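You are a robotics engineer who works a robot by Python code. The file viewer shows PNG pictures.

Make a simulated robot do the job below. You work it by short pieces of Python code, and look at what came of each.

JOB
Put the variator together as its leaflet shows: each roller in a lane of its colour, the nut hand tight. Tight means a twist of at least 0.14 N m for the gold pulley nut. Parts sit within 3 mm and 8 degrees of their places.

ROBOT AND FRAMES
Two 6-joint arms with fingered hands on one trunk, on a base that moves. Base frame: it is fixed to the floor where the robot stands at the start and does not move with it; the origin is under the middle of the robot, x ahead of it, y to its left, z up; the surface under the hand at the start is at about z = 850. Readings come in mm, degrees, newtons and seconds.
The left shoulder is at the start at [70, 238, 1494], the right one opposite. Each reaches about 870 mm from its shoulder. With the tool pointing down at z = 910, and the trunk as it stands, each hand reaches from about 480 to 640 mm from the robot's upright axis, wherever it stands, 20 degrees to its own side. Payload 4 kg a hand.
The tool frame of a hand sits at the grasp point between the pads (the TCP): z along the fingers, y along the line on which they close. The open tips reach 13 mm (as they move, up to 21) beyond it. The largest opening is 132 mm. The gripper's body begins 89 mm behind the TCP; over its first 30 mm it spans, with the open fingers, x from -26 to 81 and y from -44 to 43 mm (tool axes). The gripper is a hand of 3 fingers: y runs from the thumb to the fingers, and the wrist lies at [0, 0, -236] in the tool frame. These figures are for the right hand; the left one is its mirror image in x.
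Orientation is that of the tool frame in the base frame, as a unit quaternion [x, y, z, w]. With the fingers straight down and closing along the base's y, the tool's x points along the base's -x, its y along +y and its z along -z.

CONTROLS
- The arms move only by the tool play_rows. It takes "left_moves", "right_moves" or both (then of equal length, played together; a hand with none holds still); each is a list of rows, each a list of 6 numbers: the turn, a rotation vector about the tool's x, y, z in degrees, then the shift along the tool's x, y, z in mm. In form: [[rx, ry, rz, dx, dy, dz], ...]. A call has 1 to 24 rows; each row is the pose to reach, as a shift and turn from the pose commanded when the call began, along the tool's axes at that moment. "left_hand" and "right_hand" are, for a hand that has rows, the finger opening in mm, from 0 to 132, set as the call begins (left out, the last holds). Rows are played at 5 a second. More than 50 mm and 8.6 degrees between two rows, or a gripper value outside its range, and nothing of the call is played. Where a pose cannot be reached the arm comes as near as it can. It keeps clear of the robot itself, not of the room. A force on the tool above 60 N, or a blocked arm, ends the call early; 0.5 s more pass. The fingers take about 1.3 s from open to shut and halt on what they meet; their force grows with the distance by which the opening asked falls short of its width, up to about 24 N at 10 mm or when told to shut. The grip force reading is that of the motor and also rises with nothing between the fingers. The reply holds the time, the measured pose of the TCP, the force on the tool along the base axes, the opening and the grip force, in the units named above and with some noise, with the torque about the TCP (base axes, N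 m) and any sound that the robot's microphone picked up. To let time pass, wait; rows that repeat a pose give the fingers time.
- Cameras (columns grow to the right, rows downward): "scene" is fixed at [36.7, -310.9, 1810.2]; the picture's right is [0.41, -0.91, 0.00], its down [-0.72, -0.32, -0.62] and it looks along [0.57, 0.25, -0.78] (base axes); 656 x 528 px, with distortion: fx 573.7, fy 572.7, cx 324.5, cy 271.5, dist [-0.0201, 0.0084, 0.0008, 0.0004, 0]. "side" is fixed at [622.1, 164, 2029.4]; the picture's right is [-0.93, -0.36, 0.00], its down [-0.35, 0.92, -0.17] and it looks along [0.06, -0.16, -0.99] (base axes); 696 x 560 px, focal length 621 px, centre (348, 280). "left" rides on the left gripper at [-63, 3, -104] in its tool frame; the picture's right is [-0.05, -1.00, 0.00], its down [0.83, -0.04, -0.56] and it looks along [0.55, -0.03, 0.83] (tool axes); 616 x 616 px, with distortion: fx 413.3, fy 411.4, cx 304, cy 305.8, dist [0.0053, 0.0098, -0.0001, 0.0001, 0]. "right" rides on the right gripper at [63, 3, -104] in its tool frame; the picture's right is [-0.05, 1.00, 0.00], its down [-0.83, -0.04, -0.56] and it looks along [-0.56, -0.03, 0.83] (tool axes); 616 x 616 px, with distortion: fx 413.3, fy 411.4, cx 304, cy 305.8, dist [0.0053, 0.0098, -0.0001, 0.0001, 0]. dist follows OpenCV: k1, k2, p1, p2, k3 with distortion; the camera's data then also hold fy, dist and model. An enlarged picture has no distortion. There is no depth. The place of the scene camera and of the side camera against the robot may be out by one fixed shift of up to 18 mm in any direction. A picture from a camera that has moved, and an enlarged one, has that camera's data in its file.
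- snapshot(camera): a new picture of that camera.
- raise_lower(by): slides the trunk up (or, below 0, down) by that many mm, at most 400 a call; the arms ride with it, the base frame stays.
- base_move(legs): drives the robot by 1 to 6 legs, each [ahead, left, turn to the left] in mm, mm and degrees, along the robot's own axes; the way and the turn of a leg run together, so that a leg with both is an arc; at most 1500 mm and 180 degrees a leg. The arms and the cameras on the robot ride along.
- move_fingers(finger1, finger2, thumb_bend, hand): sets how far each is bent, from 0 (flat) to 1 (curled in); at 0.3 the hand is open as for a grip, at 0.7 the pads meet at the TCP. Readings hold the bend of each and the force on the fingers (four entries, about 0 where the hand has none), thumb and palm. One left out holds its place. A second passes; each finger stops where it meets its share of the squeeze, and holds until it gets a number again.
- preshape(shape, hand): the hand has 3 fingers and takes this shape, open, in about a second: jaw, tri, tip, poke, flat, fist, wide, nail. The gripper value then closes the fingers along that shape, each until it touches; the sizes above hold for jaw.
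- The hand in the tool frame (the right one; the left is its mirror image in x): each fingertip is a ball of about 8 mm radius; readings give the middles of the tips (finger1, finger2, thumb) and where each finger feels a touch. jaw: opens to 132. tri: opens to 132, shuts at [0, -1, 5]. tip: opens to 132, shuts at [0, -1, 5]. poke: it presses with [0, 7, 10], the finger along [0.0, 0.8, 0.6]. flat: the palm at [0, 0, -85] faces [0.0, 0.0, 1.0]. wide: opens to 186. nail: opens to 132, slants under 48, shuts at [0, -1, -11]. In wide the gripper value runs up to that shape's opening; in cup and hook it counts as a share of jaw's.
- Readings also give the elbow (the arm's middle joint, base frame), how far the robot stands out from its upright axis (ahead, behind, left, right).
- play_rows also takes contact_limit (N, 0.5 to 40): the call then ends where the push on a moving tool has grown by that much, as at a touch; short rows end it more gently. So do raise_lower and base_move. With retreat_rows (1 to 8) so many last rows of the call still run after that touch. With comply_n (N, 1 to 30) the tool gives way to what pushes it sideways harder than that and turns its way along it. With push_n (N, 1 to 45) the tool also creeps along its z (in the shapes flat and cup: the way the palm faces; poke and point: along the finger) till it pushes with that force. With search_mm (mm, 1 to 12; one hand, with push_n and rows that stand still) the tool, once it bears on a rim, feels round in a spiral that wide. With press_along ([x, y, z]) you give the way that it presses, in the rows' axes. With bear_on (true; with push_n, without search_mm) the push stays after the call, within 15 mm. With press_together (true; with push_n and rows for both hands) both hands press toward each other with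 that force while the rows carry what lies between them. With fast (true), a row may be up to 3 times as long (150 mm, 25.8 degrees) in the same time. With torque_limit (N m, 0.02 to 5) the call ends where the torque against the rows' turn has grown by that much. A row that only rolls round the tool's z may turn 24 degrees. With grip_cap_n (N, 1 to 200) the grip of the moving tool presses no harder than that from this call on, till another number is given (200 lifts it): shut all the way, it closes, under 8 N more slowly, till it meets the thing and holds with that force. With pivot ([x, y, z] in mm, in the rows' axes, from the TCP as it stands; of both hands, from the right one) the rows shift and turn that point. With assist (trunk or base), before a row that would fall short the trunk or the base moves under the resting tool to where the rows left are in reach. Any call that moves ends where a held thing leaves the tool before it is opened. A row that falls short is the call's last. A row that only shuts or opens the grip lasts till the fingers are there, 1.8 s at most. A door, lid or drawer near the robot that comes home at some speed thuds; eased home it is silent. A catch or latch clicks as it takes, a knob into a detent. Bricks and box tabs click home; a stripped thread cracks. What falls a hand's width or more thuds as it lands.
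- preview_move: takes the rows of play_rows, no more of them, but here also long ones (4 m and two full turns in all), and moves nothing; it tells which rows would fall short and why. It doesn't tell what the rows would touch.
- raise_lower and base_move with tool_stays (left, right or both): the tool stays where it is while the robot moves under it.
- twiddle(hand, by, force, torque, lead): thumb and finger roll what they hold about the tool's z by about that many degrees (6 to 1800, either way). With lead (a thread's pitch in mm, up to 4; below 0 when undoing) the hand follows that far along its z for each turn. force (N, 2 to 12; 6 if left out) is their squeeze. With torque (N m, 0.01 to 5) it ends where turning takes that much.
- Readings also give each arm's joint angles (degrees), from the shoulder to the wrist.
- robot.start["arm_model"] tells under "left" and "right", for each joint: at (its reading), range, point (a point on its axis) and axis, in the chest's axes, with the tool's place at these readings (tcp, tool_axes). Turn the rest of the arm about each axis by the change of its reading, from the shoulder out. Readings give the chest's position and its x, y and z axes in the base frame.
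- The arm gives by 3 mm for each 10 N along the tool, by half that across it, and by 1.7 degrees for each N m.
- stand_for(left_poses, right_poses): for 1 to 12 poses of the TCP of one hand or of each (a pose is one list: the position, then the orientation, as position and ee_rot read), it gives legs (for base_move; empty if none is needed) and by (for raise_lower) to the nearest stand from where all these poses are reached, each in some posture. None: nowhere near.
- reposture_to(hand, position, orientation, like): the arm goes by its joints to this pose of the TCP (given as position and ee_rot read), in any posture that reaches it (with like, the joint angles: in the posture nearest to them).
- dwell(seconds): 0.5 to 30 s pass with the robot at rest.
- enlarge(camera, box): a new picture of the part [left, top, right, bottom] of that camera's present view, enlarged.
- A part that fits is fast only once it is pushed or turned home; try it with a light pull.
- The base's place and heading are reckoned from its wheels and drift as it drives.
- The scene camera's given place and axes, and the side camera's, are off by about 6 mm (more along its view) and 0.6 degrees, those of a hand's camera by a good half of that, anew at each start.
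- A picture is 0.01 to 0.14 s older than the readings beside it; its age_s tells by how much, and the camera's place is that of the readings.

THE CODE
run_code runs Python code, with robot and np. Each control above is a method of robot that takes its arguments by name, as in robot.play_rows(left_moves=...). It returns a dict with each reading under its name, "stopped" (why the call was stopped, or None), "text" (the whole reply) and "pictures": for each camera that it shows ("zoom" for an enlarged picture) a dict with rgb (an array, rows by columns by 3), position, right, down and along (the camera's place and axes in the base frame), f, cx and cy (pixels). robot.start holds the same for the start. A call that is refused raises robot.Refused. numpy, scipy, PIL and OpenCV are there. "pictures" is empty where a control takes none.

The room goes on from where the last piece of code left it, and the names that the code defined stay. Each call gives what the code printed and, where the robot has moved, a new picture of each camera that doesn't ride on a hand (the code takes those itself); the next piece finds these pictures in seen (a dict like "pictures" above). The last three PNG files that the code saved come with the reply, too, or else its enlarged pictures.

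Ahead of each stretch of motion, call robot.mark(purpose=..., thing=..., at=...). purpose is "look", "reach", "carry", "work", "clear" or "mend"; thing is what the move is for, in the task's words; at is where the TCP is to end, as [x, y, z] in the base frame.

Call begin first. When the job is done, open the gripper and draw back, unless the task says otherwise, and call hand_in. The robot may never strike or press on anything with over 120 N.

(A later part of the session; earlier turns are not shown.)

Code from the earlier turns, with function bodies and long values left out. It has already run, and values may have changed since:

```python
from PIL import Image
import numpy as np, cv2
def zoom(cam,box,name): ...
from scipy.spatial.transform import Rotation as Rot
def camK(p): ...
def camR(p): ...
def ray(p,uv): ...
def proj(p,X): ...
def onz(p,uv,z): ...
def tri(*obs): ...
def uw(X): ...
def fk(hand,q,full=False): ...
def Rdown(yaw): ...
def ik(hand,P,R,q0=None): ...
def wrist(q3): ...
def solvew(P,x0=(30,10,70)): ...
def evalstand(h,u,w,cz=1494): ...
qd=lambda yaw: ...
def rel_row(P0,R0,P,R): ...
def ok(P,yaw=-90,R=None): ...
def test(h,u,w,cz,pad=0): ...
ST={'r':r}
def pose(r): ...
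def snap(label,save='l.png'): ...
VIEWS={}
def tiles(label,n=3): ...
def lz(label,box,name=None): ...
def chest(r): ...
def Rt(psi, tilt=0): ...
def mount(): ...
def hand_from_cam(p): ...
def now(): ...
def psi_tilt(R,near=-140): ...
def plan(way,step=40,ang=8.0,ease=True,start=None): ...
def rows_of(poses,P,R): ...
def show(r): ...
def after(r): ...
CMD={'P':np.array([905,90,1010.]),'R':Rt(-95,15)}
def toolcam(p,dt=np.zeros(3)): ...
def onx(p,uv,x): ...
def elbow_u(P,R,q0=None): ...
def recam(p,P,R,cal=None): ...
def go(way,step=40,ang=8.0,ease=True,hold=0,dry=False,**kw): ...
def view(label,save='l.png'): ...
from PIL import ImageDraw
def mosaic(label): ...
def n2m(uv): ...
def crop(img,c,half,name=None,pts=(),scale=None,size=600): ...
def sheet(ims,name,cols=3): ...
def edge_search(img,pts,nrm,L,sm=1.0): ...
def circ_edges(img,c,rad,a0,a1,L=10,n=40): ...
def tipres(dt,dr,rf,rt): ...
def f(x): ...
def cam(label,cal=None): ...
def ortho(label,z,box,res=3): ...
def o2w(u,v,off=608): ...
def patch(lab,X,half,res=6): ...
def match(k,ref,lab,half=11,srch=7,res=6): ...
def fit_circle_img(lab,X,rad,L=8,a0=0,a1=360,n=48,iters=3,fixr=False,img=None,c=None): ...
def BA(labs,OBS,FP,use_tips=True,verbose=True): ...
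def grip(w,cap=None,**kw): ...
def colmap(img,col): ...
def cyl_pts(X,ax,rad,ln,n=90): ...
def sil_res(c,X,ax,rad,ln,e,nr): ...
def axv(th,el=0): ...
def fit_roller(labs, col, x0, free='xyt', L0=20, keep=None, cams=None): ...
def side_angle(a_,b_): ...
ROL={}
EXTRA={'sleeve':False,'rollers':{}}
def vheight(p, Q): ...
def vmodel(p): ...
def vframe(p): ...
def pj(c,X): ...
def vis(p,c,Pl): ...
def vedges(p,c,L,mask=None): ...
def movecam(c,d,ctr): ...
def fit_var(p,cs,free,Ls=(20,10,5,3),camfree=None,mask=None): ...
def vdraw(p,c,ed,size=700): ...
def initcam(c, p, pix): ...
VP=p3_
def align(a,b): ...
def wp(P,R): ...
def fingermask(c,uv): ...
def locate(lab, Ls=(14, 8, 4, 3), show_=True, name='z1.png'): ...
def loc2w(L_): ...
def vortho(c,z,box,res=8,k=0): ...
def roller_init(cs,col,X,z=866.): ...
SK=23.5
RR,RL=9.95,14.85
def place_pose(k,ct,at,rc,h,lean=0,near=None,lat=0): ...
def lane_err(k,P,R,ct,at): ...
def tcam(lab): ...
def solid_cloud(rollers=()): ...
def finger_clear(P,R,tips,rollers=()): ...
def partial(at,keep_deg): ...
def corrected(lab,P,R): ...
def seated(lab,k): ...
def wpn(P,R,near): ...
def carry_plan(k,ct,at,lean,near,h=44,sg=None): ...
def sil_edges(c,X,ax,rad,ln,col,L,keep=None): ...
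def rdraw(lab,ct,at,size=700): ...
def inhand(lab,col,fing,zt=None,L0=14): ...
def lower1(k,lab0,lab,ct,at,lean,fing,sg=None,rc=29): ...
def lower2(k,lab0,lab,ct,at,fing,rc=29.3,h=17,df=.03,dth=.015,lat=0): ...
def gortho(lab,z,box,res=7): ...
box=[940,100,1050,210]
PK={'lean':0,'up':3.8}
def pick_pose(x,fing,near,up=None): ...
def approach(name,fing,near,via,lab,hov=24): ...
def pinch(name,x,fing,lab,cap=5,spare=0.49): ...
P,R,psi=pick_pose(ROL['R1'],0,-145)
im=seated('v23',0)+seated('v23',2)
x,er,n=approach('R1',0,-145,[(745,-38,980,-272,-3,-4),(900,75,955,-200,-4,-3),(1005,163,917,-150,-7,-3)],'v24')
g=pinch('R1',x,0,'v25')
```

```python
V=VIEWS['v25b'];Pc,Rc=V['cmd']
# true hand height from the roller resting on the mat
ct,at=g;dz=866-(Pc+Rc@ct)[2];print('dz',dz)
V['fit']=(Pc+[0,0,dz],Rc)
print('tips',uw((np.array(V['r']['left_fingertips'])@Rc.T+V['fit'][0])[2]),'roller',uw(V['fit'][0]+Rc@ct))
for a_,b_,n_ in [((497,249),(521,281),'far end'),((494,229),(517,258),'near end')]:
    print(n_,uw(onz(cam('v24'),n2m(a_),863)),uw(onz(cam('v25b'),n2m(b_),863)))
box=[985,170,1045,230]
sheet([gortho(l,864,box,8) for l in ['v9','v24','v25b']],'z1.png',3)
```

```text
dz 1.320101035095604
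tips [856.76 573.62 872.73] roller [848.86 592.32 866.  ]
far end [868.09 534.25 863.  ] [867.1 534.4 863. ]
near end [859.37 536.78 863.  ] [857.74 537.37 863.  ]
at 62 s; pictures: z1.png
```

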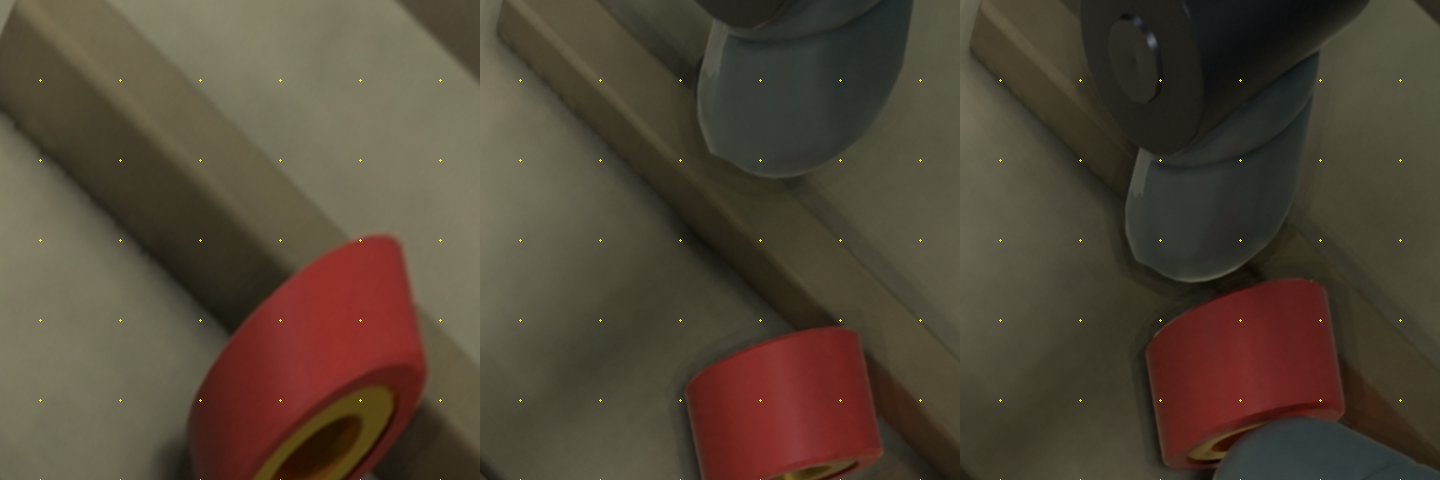

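```python
robot.mark(purpose='mend',thing='red roller',at=[float(v) for v in CMD['P']+4.3*axv(190)])
r=go([wp(CMD['P']+4.3*axv(190)+[0,0,.7],CMD['R'])],step=2.5,ease=False,hold=4);print(r['left_bend'])
view('v26');ct,at,im=inhand('v26','R',0,L0=20);rdraw('v26',ct,at).save('z1.png')
```

```text
t 64.1 stop None P [1021.33  178.25  877.93] read [1021.6, 178.1, 877.7] psi/tilt/roll [-146.05   -7.3    -3.13] F [-0.1, 0.2, -0.4] T [0.02, 0.0, -0.03] w 19.0 g 0.1 
   q [8.7, 37.3, 0.0, 53.1, 33.6, -63.6, -20.8] chestz 1493.8 ff [0.1, 0.1, 0.0, 0.0, 0.0, 0.1] tips [[-11.7, 7.6, 5.1], [12.1, 43.9, 4.6], [1.1, -23.6, 4.0]]
    ["left joints allow a turn about the tool's z of: [150.0, -190.0]"]
[0.7, 0.49, 0.61]
in hand [-0.49 -5.73 11.42] skew -19.7 el 12.6 err 0.87 143 mid [-5.3  -8.    4.55]
at 64 s; pictures: scene, side, l.png, z1.png
```

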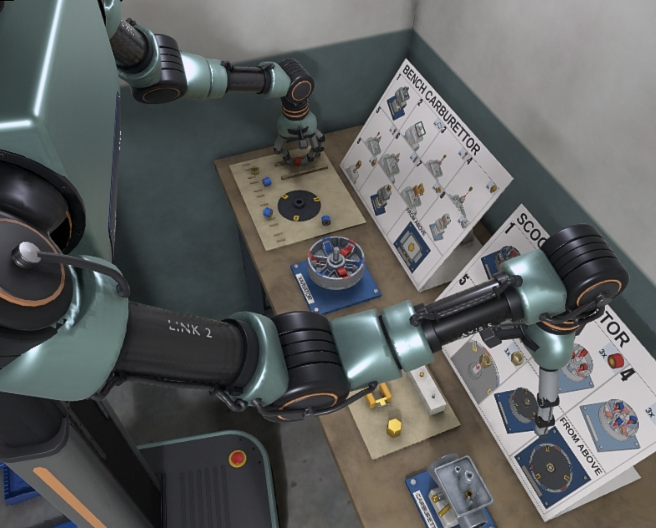

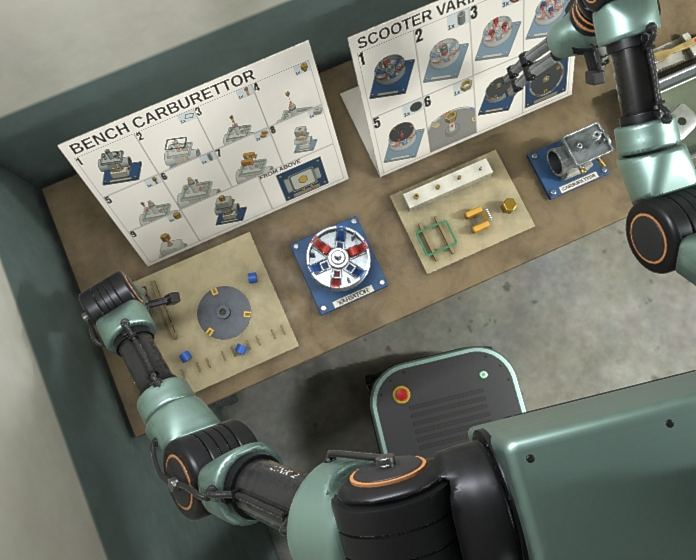

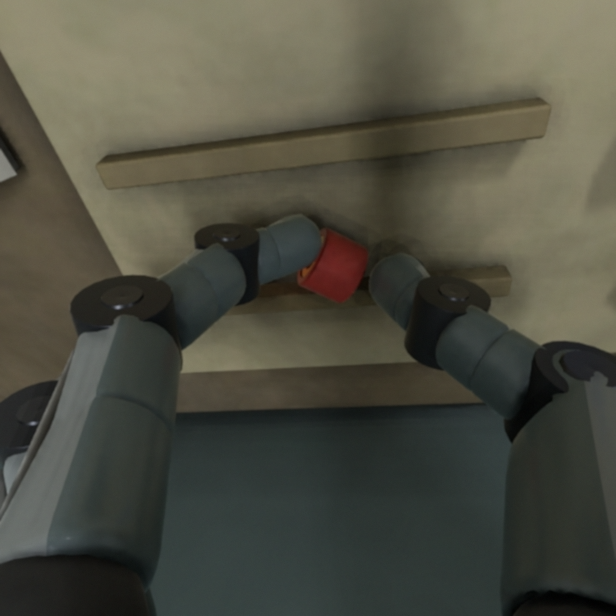

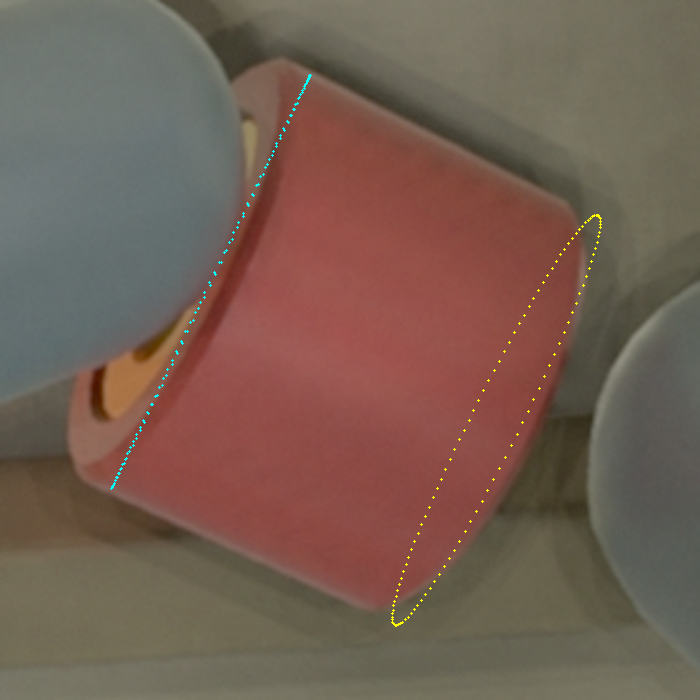

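```python
P,R=CMD['P'],CMD['R']
x,er,n,im=fit_roller(['v26'],'R',[*(P+R@[-1.5,-3.5,10.5])[:2],866,100,RR,RL,0],'xyt',L0=16)
x,er,n,im=fit_roller(['v26'],'R',x,'xyzt',L0=8);print(x,er,n)
ct=R.T@(x[:3]-P);at=-R.T@axv(x[3]);rdraw('v26',ct,at).save('z1.png');print(ct,at)
tp=np.array(ST['r']['left_fingertips'])
def contacts(P,R,x):
    A=axv(x[3]);Bv=axv(x[3]-90);out=[]
    for nm,tx,tz,sg in(('f1',-12,5.8,-1),('th',0,4.5,1)):
        o=P+R@[tx,0,tz]-x[:3];d=R[:,1];t=(sg*15-o@A)/(d@A);q=o+t*d
        print(nm,'y %.1f lateral %.1f up %.1f  u %.1f z %.1f'%(t,q@Bv,q[2],uw(q+x[:3])[0],q[2]+866))
contacts(P,R,x)
print(uw(onz(cam('v26'),n2m((508,269)),x[2]-2)))
```

```text
[1019.42  181.79  865.83   98.89    9.95   14.85    0.  ] 0.29708397542510134 131
[-1.18 -4.18 11.5 ] [-0.43  0.9  -0.01]
f1 y 7.3 lateral -5.6 up 4.9  u 836.0 z 870.9
th y -20.3 lateral -6.7 up 6.2  u 852.8 z 872.2
[857.61 537.49 863.83]
at 64 s; pictures: z1.png
```

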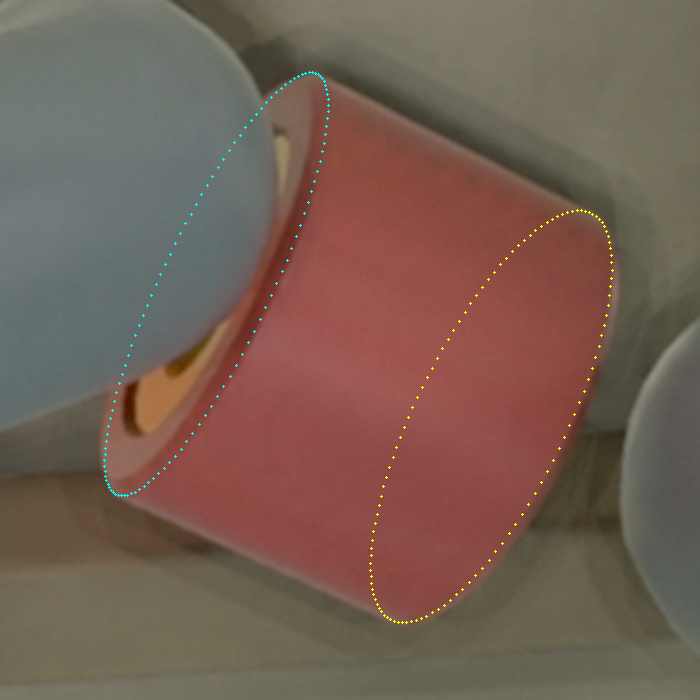

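```python
robot.mark(purpose='mend',thing='red roller',at=[float(v) for v in CMD['P']+11*axv(205)])
r=robot.move_fingers(hand='left',finger1=0.715,thumb_bend=0.66)
if min(r['left_finger forces'][0],r['left_finger forces'][4])<1.0: r=robot.dwell(seconds=0.5)
after(r);print(r['left_bend'])
if min(r['left_finger forces'][0],r['left_finger forces'][4])>.8:
    r=go([wp(CMD['P']+11*axv(205)+[0,0,.2],CMD['R'])],step=4,ease=False)
view('v27');ct,at,im=inhand('v27','R',0,zt=11.3,L0=30);rdraw('v27',ct,at).save('z1.png')
```

```text
t 65.3 stop None P [1021.5   178.3   877.93] read [1021.7, 178.2, 877.7] psi/tilt/roll [-146.02   -7.3    -3.12] F [0.7, -0.6, -0.2] T [0.03, -0.04, 0.03] w 13.2 g 3.9 
   q [8.7, 37.3, 0.0, 53.1, 33.6, -63.6, -20.8] chestz 1493.8 ff [4.0, 0.0, 0.0, 0.0, 3.8, 0.0] tips [[-12.4, 9.7, 4.9], [12.1, 43.9, 4.6], [0.0, -17.8, 3.9]]
[0.7, 0.49, 0.65]
t 66.2 stop None P [1011.13  173.65  878.03] read [1012.5, 174.7, 879.2] psi/tilt/roll [-146.42   -7.31   -3.05] F [-0.4, -0.6, -0.2] T [-0.04, 0.01, 0.04] w 13.3 g 4.3 
   q [7.0, 37.0, 0.0, 56.2, 33.1, -64.5, -19.3] chestz 1493.8 ff [3.9, 0.1, 0.1, 0.0, 3.8, 0.0] tips [[-12.4, 9.7, 4.9], [12.1, 43.9, 4.6], [0.0, -17.8, 3.9]]
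    ["left joints allow a turn about the tool's z of: [150.0, -190.0]"]
in hand [-1.16 -0.96 11.3 ] skew -30.5 el 2.7 err 0.39 105 mid [-6.2  -4.05  4.4 ]
at 66 s; pictures: scene, side, l.png, z1.png
```

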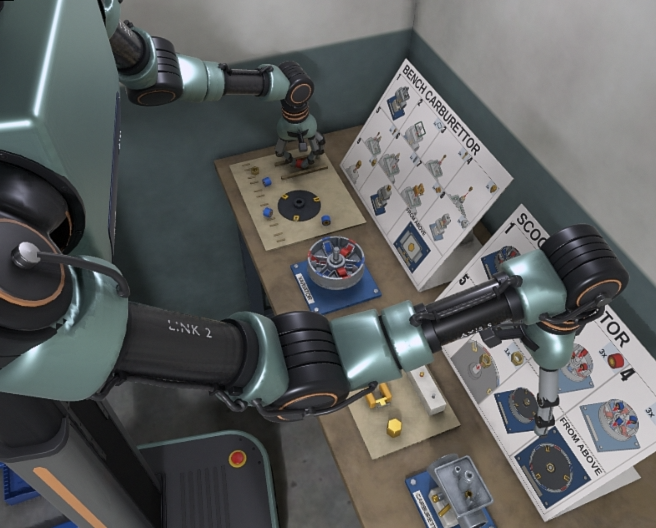

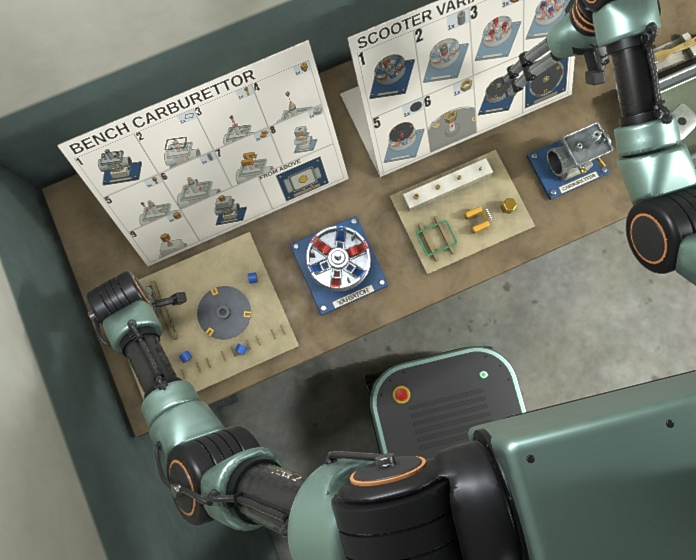

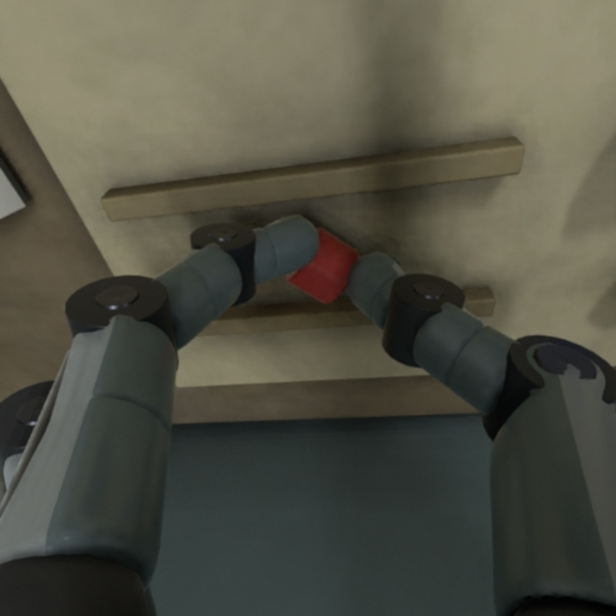

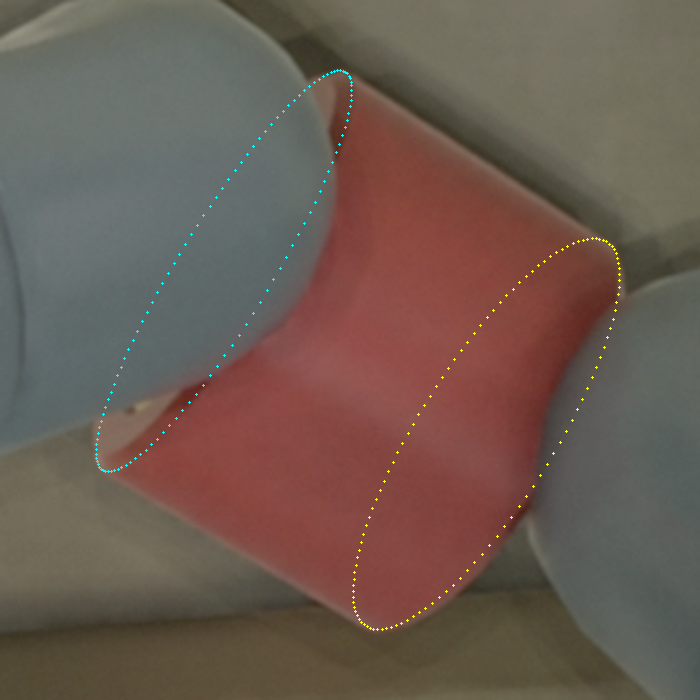

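```python
X0=CMD['P']+CMD['R']@ct;th=np.degrees(np.arctan2(*(CMD['R']@at)[1::-1]))
r=grip(30)
view('v28',None);x,er,n,im=fit_roller(['v28'],'R',[*X0[:2],866,th,RR,RL,0],'xyt',L0=22);print(x,er,n,uw(x[:3]));sheet(im,'z2.png',1)
PK.update(lean=8,up=3.8)
if er<1 and n>90: g=pinch('R1',x,0,'v29')
```

```text
t 67.3 stop None P [1011.42  173.46  878.09] read [1012.8, 174.5, 879.3] psi/tilt/roll [-146.44   -7.27   -3.08] F [0.8, 0.0, 0.1] T [0.02, -0.02, -0.01] w 24.0 g 0.1 
   q [7.0, 37.0, 0.0, 56.2, 33.2, -64.5, -19.4] chestz 1493.8 ff [0.1, 0.0, 0.0, 0.1, 0.0, 0.0] tips [[-12.1, 9.7, 5.3], [12.0, 36.7, 4.8], [0.2, -18.6, 3.6]]
    ["left joints allow a turn about the tool's z of: [150.0, -190.0]"]
[1010.94  174.74  866.    -80.96    9.95   14.85    0.  ] 0.5259057406224746 130 [838.4  591.29 866.  ]
t 67.9 stop None P [1015.43  176.15  876.02] read [1017.0, 176.1, 877.9] psi/tilt/roll [-148.02   -7.14   -3.08] F [0.1, -0.7, -0.1] T [0.0, 0.03, -0.02] w 18.2 g 0.1 
   q [7.6, 37.2, 0.0, 54.6, 33.9, -63.7, -22.1] chestz 1493.8 ff [0.2, 0.1, 0.0, 0.1, 0.2, 0.1] tips [[-11.6, 11.4, 6.9], [12.4, 24.5, 4.9], [0.2, -18.6, 3.6]]
    ["left joints allow a turn about the tool's z of: [150.0, -190.0]"]
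in tool [-1.52 -1.38 10.03] 0.3957675745316851 133
not gripping
at 75 s; pictures: scene, side, z2.png, z1.png
```

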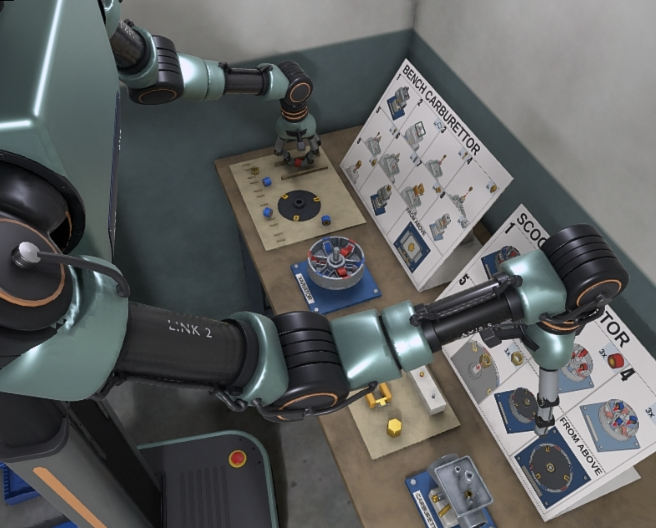

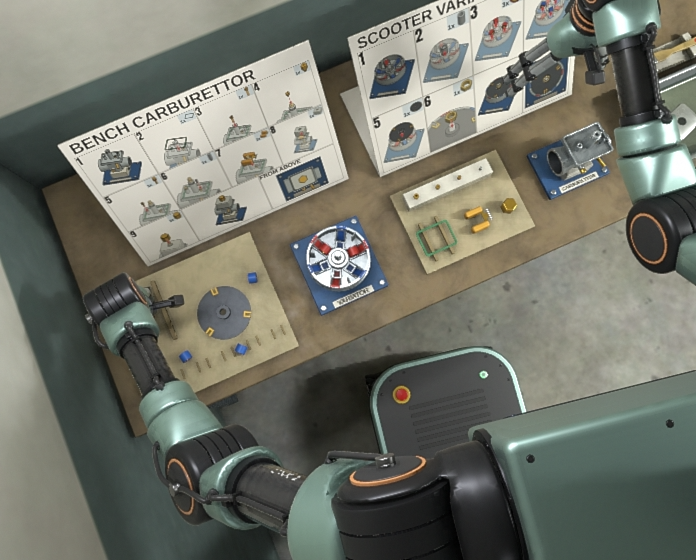

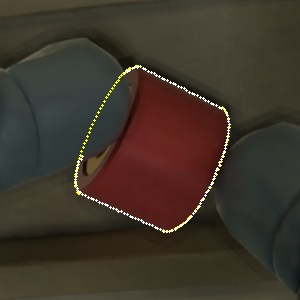

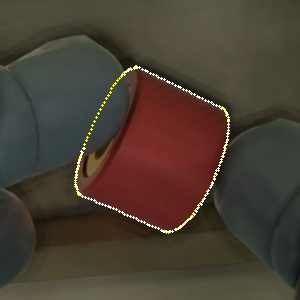

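```python
r=after(robot.move_fingers(hand='left',finger1=0.615,finger2=0.60,thumb_bend=0.62));print(r['left_bend'])
view('v30');X0=CMD['P']+CMD['R']@[-1.5,-1.4,10]
x,er,n,im=fit_roller(['v30'],'R',[*X0[:2],866,x[3],RR,RL,0],'xyt',L0=25);print(x,er,n,uw(x[:3]));sheet(im,'z2.png',1)
x2,er,n,im=fit_roller(['v30'],'R',x,'xyzt',L0=8);print(x2,er,n)
x2[3]=x2[3]%180;contacts(CMD['P'],CMD['R'],x2)
print('bar',uw(onz(cam('v30'),n2m((500,280)),x2[2]-2)))
box=[985,160,1045,220];gortho('v30',x2[2]-2,box,10).save('z1.png')
```

```text
t 78.4 stop None P [1015.42  176.05  876.02] read [1015.5, 176.6, 877.3] psi/tilt/roll [-148.01   -7.14   -3.08] F [0.1, -0.3, -0.5] T [0.0, -0.03, -0.03] w 24.8 g 0.0 
   q [7.4, 37.2, 0.0, 54.8, 33.9, -63.8, -21.9] chestz 1493.8 ff [0.1, 0.1, 0.0, 0.1, 0.0, 0.0] tips [[-12.0, 16.5, 6.2], [12.4, 24.5, 4.9], [0.0, -22.4, 4.6]]
[0.65, 0.6, 0.62]
[1014.27  177.95  866.    -82.4     9.95   14.85    0.  ] 0.3213289550135345 160 [843.03 591.37 866.  ]
[1014.47  178.08  865.66  -82.59    9.95   14.85    0.  ] 0.27469167003199163 160
f1 y 10.1 lateral -5.5 up 3.8  u 829.8 z 869.8
th y -17.4 lateral -6.2 up 5.1  u 847.5 z 871.1
bar [857.43 536.79 863.66]
at 78 s; pictures: scene, side, l.png, z2.png, z1.png
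```

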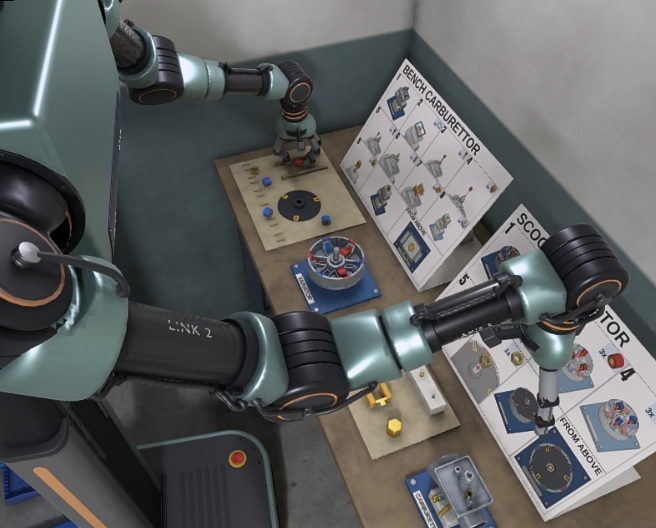

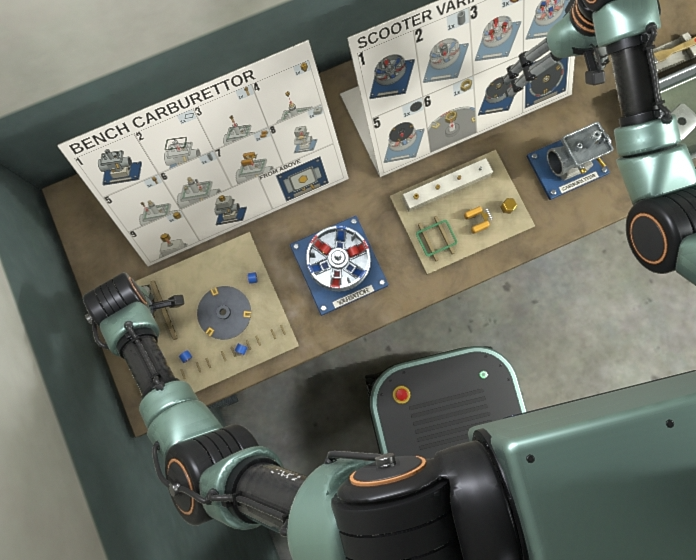

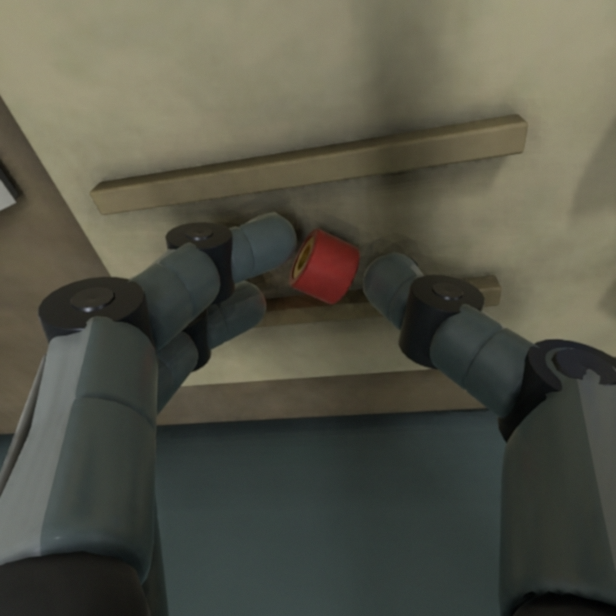

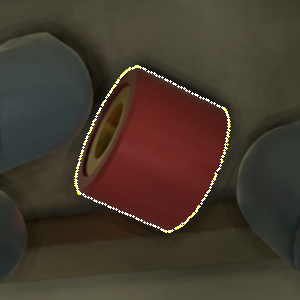

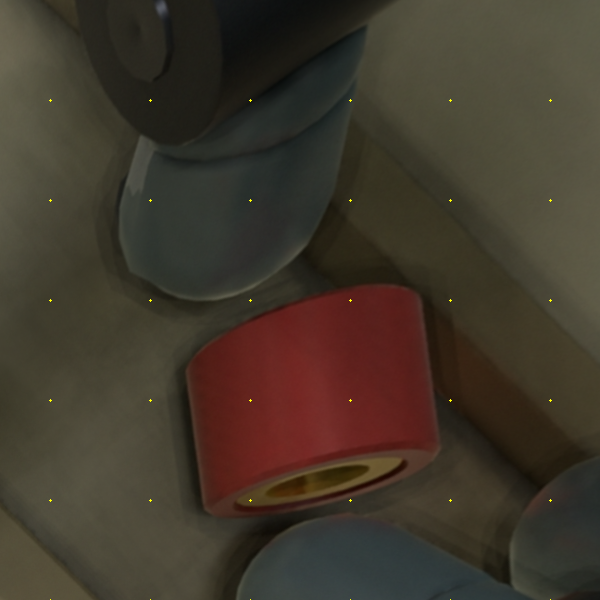

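```python
r=go([wp(CMD['P']+3.5*axv(x2[3]-90),CMD['R'])],step=3.6,ease=False)
if r['left_finger forces'][4]<1.2:
    r=robot.move_fingers(hand='left',finger1=0.715,finger2=0.47,thumb_bend=0.665)
    if min(r['left_finger forces'][0],r['left_finger forces'][4])<1.2: r=robot.dwell(seconds=0.7)
    after(r);print(r['left_bend'])
view('v31');ct,at,im=inhand('v31','R',0,zt=10.,L0=24);rdraw('v31',ct,at).save('z1.png')
```

```text
t 79.1 stop None P [1018.46  178.02  876.17] read [1018.8, 176.3, 877.6] psi/tilt/roll [-148.46   -7.03   -2.96] F [-0.2, 0.4, -0.1] T [-0.01, -0.05, -0.02] w 27.6 g 0.1 
   q [8.2, 37.3, 0.0, 53.7, 34.1, -63.6, -23.1] chestz 1493.8 ff [0.0, 0.0, 0.0, 0.1, 0.0, 0.0] tips [[-12.1, 18.9, 5.9], [12.4, 24.5, 4.9], [0.0, -22.4, 4.6]]
    ["left joints allow a turn about the tool's z of: [150.0, -190.0]"]
t 81.1 stop None P [1018.4   177.91  876.3 ] read [1018.7, 176.3, 877.8] psi/tilt/roll [-148.46   -7.05   -2.98] F [-0.6, -0.3, 0.1] T [0.02, 0.02, 0.01] w 14.4 g 1.7 
   q [8.2, 37.3, 0.0, 53.8, 34.0, -63.6, -23.1] chestz 1493.8 ff [1.8, 0.1, 0.0, 0.0, 1.7, 0.1] tips [[-11.7, 12.3, 6.4], [11.9, 41.6, 5.4], [0.2, -15.2, 3.3]]
[0.68, 0.49, 0.66]
in hand [-4.5  -1.08 10.  ] skew -24.7 el 6.0 err 0.52 136 mid [-5.75 -1.45  4.85]
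at 81 s; pictures: scene, side, l.png, z1.png
```

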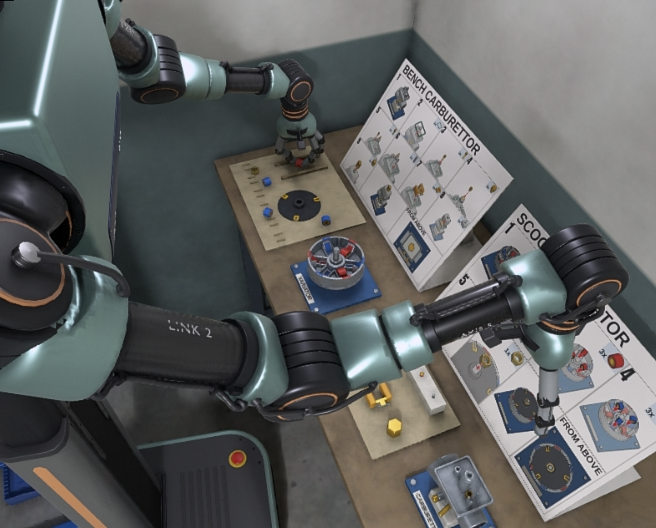

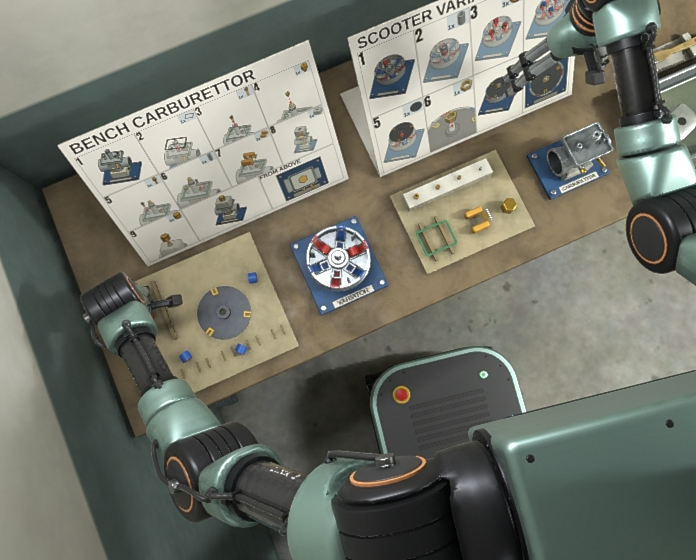

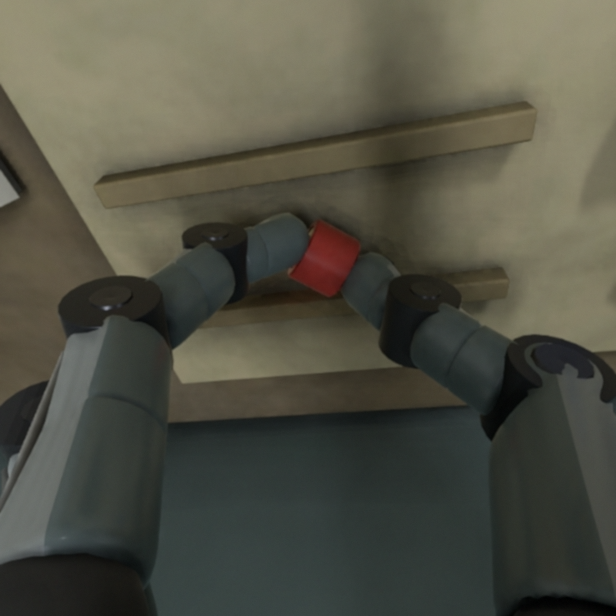

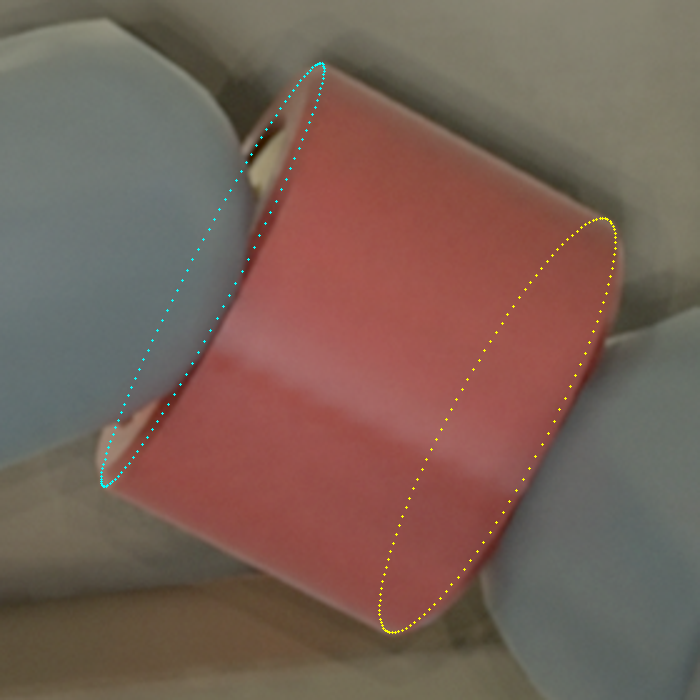

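```python
hv,fin=carry_plan(4,ct,at,3,-52)
x,y,z=CMD['P'];cur=wp(CMD['P'],CMD['R'])
w_=[(x-4,y-3,z+24,cur[3]+3,cur[4],cur[5]),(880,90,950,-105,-5,-3),(755,12,972,hv[3]-8,hv[4],hv[5]),hv]
if go(w_+[fin],dry=True):
    robot.mark(purpose='carry',thing='red roller',at=[float(v) for v in fin[:3]])
    r=go(w_,step=32);view('v32')
    P,R=locate('v32',show_=False);ct,at,im=inhand('v32','R',0,zt=10.);rdraw('v32',ct,at).save('z1.png');lane_err(4,P,R,ct,at)
```

```text
[712.7  -12.47 959.84 -50.33  -1.49  -3.95] [{np.str_('wall'): 3.1}, {np.str_('rim'): 4.8}, {np.str_('wall'): 3.9, np.str_('rib'): 2.4}]
15 every row is in reach
t 85.0 stop None P [713.91 -14.39 959.79] read [712.6, -16.1, 959.2] psi/tilt/roll [-50.59  -1.55  -4.13] F [0.2, -0.3, -0.4] T [0.01, 0.0, 0.01] w 14.2 g 1.9 
   q [-3.1, -5.0, 0.0, 102.6, -9.1, -101.1, 93.0] chestz 1495.2 ff [1.7, 0.0, 0.0, 0.0, 1.7, 0.1] tips [[-11.7, 12.3, 6.4], [11.8, 43.1, 5.8], [0.2, -15.2, 3.3]]
    ["left joints allow a turn about the tool's z of: [260.0, -80.0]"]
locate v32 fit-cmd [-0.17 -0.56  0.01] [ 0.19 -0.08 -0.38] err 0.3 273
in hand [-4.68 -1.28 10.  ] skew -24.7 el 8.5 err 0.39 125 mid [-5.75 -1.45  4.85]
roller in lane 4 : r 28.28 lat 0.43 h 43.98 yaw -0.1 el 5.4
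tips in lane [[27.2, -14.6, 48.4], [61.2, -33.0, 51.8], [26.7, 15.5, 49.8]]
at 85 s; pictures: scene, side, l.png, z1.png
```

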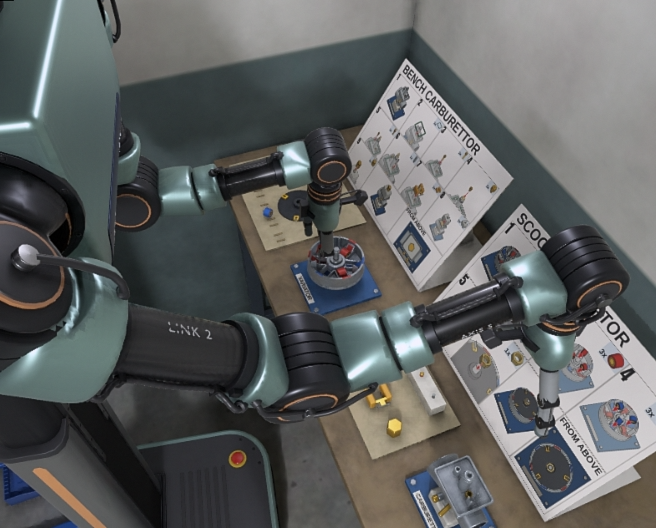

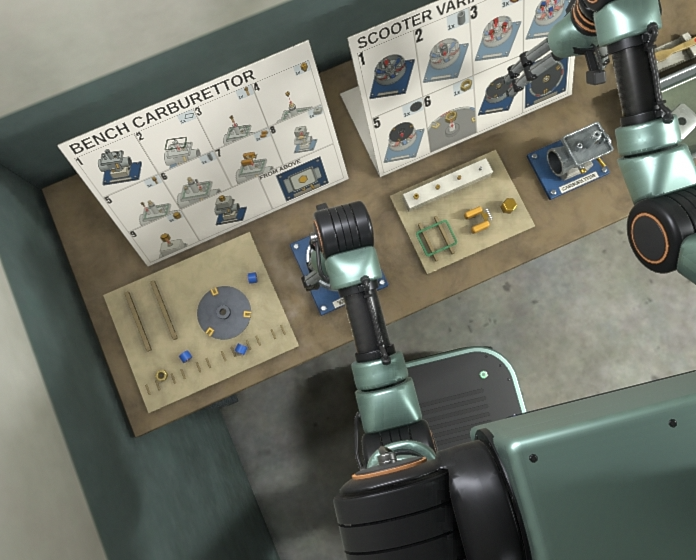

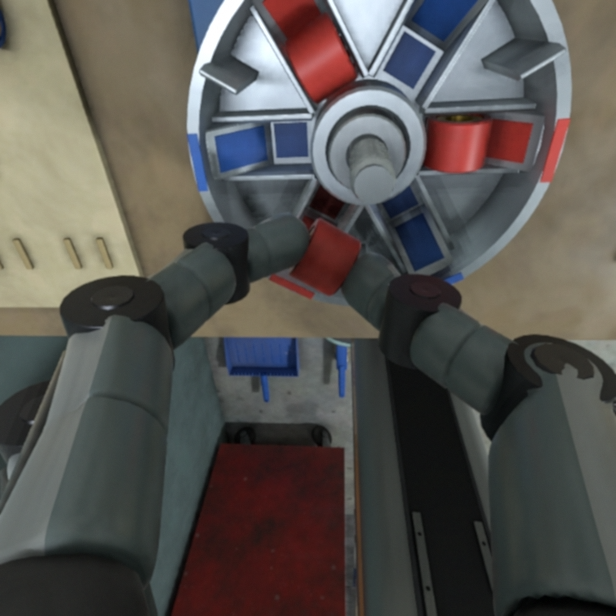

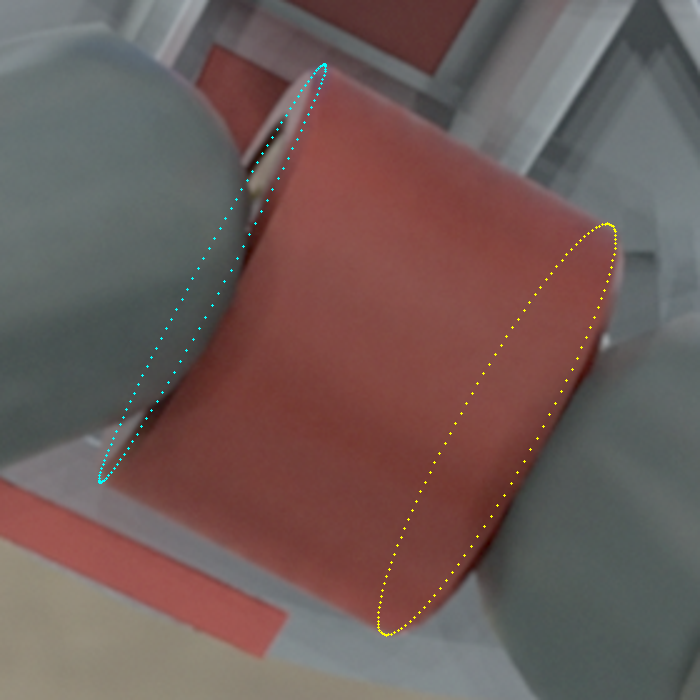

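```python
at=partial(at,1.5)
Pq,Rq=place_pose(4,ct,partial(at,3),29.3,16,3)
if go([wp(Pq,Rq)],dry=True):
    ct,at=lower1(4,'v32','v33',ct,at,3,0,rc=29.3)
    P,R=VIEWS['v33']['fit'];C=P+R@ct-[VP['x'],VP['y'],VP['z']]
    if abs(C@axv(VP['ph']+330))<1.6: print(lower2(4,'v33','v34',ct,at,0,h=16))
```

```text
1 every row is in reach
t 86.2 stop None P [713.84 -13.74 939.7 ] read [712.5, -14.2, 939.5] psi/tilt/roll [-50.29  -1.07  -4.73] F [0.9, -0.7, -0.1] T [0.04, 0.0, 0.01] w 14.2 g 1.5 
   q [-3.6, -5.2, 0.0, 99.4, -9.9, -97.1, 93.8] chestz 1495.2 ff [1.7, 0.0, 0.0, 0.0, 1.7, 0.1] tips [[-11.7, 12.3, 6.4], [11.8, 43.1, 5.8], [0.2, -15.2, 3.3]]
    ["left joints allow a turn about the tool's z of: [260.0, -70.0]"]
locate v33 fit-cmd [-0.26 -0.48  0.08] [ 0.24  0.08 -0.33] err 0.33 255
in hand [-4.7  -1.33 10.  ] skew -24.8 el 9.3 err 0.33 118 mid [-5.75 -1.45  4.85]
roller in lane 4 : r 29.39 lat 0.13 h 23.55 yaw 0.1 el 5.5
tips in lane [[28.4, -14.9, 28.1], [62.5, -33.0, 31.8], [27.8, 15.2, 29.2]]
step [ 0.14 -0.05 -7.55]
t 87.0 stop None P [714.28 -12.27 931.1 ] read [714.0, -12.8, 932.7] psi/tilt/roll [-50.18  -1.07  -4.77] F [0.0, 0.2, 0.0] T [0.0, 0.0, 0.04] w 14.2 g 1.7 
   q [-3.6, -4.9, 0.0, 98.2, -9.6, -95.9, 94.0] chestz 1495.2 ff [1.8, 0.1, 0.0, 0.0, 1.7, 0.0] tips [[-11.7, 12.3, 6.4], [11.8, 43.1, 5.8], [0.2, -15.2, 3.3]]
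    ["left joints allow a turn about the tool's z of: [260.0, -70.0]"]
locate v34 fit-cmd [0.26 0.25 0.45] [ 0.23  0.08 -0.26] err 0.33 235
roller in lane 4 : r 29.86 lat -0.69 h 16.38 yaw 0.1 el 5.5
tips in lane [[28.9, -15.7, 21.0], [63.0, -33.9, 24.6], [28.2, 14.4, 22.0]]
[0.67, 0.49, 0.66]
t 88.3 stop None P [714.33 -12.29 931.28] read [714.1, -12.8, 932.8] psi/tilt/roll [-50.19  -1.05  -4.77] F [0.6, 0.2, 0.5] T [0.0, 0.02, 0.0] w 22.7 g 0.0 
   q [-3.6, -4.9, 0.0, 98.3, -9.6, -95.9, 94.0] chestz 1495.2 ff [0.0, 0.0, 0.0, 0.0, 0.0, 0.0] tips [[-12.4, 16.6, 5.7], [11.7, 45.8, 4.7], [0.0, -19.0, 4.1]]
[0.64, 0.47, 0.64]
True
at 88 s; pictures: scene, side, z1.png, l.png
```

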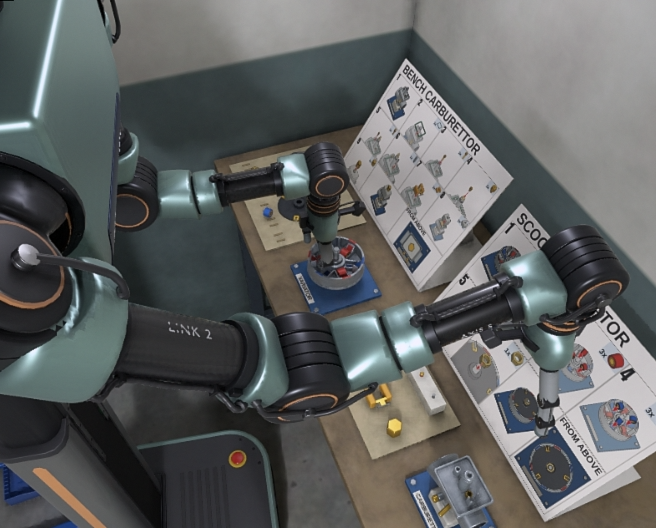

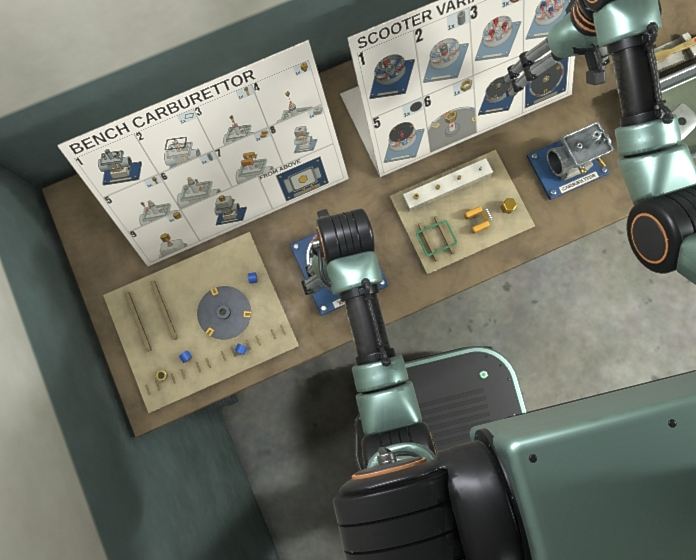

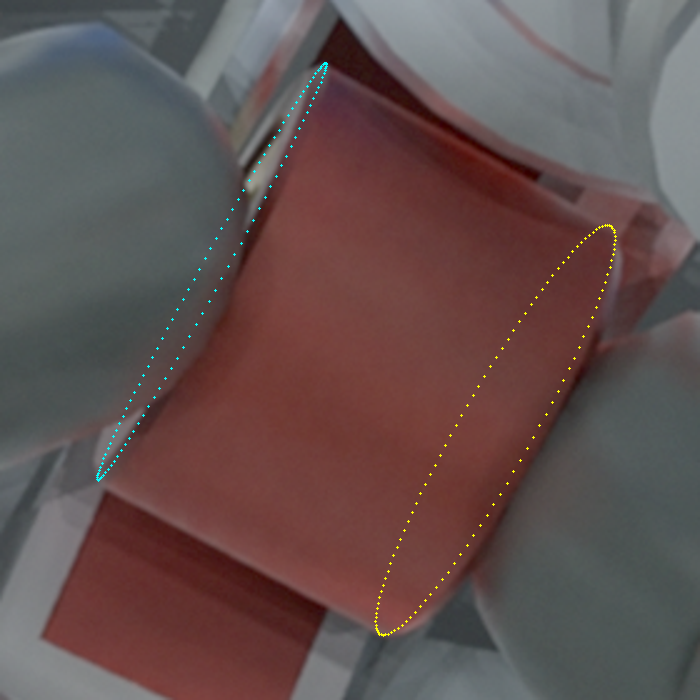

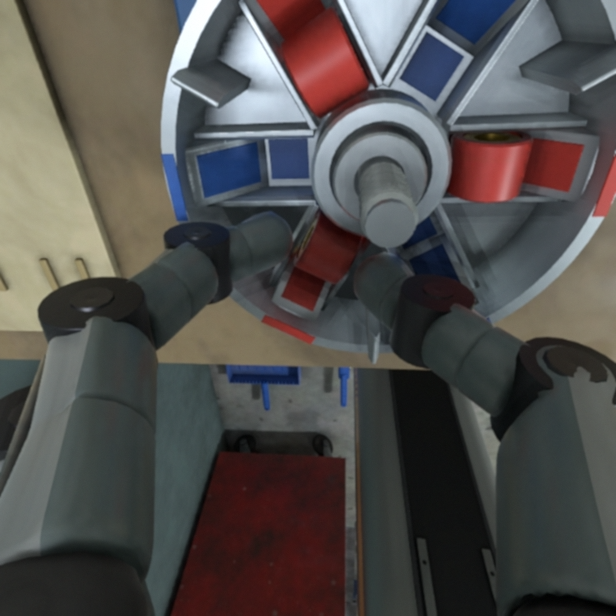

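```python
r=go([wp(CMD['P']+[0,0,30],CMD['R'])],step=15,ease=False)
EXTRA['rollers']={2:1,0:1,4:1};view('v35',None);locate('v35',show_=False);im=seated('v35',0)+seated('v35',2)+seated('v35',4);sheet(im,'z2.png',3)
PK.update(lean=0,up=4.3)
x,er,n=approach('B2',1,-26,[(745,35,962,-44,0,-3),(815,150,922,-29,0,0)],'v36')
```

```text
t 89.2 stop None P [714.06 -12.65 960.42] read [714.4, -12.6, 961.9] psi/tilt/roll [-50.23  -1.    -4.66] F [-0.4, -0.4, -0.3] T [0.02, 0.02, 0.01] w 24.3 g 0.0 
   q [-3.5, -5.4, 0.0, 103.4, -10.2, -101.0, 93.0] chestz 1495.2 ff [0.1, 0.1, 0.1, 0.0, 0.0, 0.0] tips [[-12.4, 18.0, 4.9], [11.7, 45.8, 4.7], [0.0, -19.0, 4.1]]
    ["left joints allow a turn about the tool's z of: [260.0, -80.0]"]
locate v35 fit-cmd [ 0.26  0.47 -0.2 ] [ 0.19  0.01 -0.21] err 0.26 268
lane 0 r 29.4 lat 0.0 yaw -1.1 err 0.87 n 152
lane 2 r 29.3 lat -0.2 yaw -1.7 err 0.45 n 155
lane 4 r 29.3 lat -0.0 yaw 1.4 err 0.49 n 125
8 every row is in reach
t 91.2 stop None P [840.82 165.61 900.05] read [840.4, 164.6, 902.4] psi/tilt/roll [-26.07   0.03  -0.21] F [0.4, -0.5, 0.0] T [0.01, 0.03, 0.0] w 34.4 g 0.0 
   q [-18.3, 37.2, 0.0, 94.5, 36.2, -75.3, 122.1] chestz 1494.2 ff [0.1, 0.1, 0.0, 0.1, 0.0, 0.0] tips [[-11.6, 22.8, 5.2], [12.1, 24.2, 5.0], [-0.6, -24.9, 3.4]]
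    ["left joints allow a turn about the tool's z of: [290.0, -50.0]"]
B2 [831.15 169.23 866.33  87.97   9.77  15.     0.  ] moved [-1.33  0.84  0.    0.66] 0.44945431217261067 160
at 91 s; pictures: scene, side, z2.png, l.png, z1.png
```

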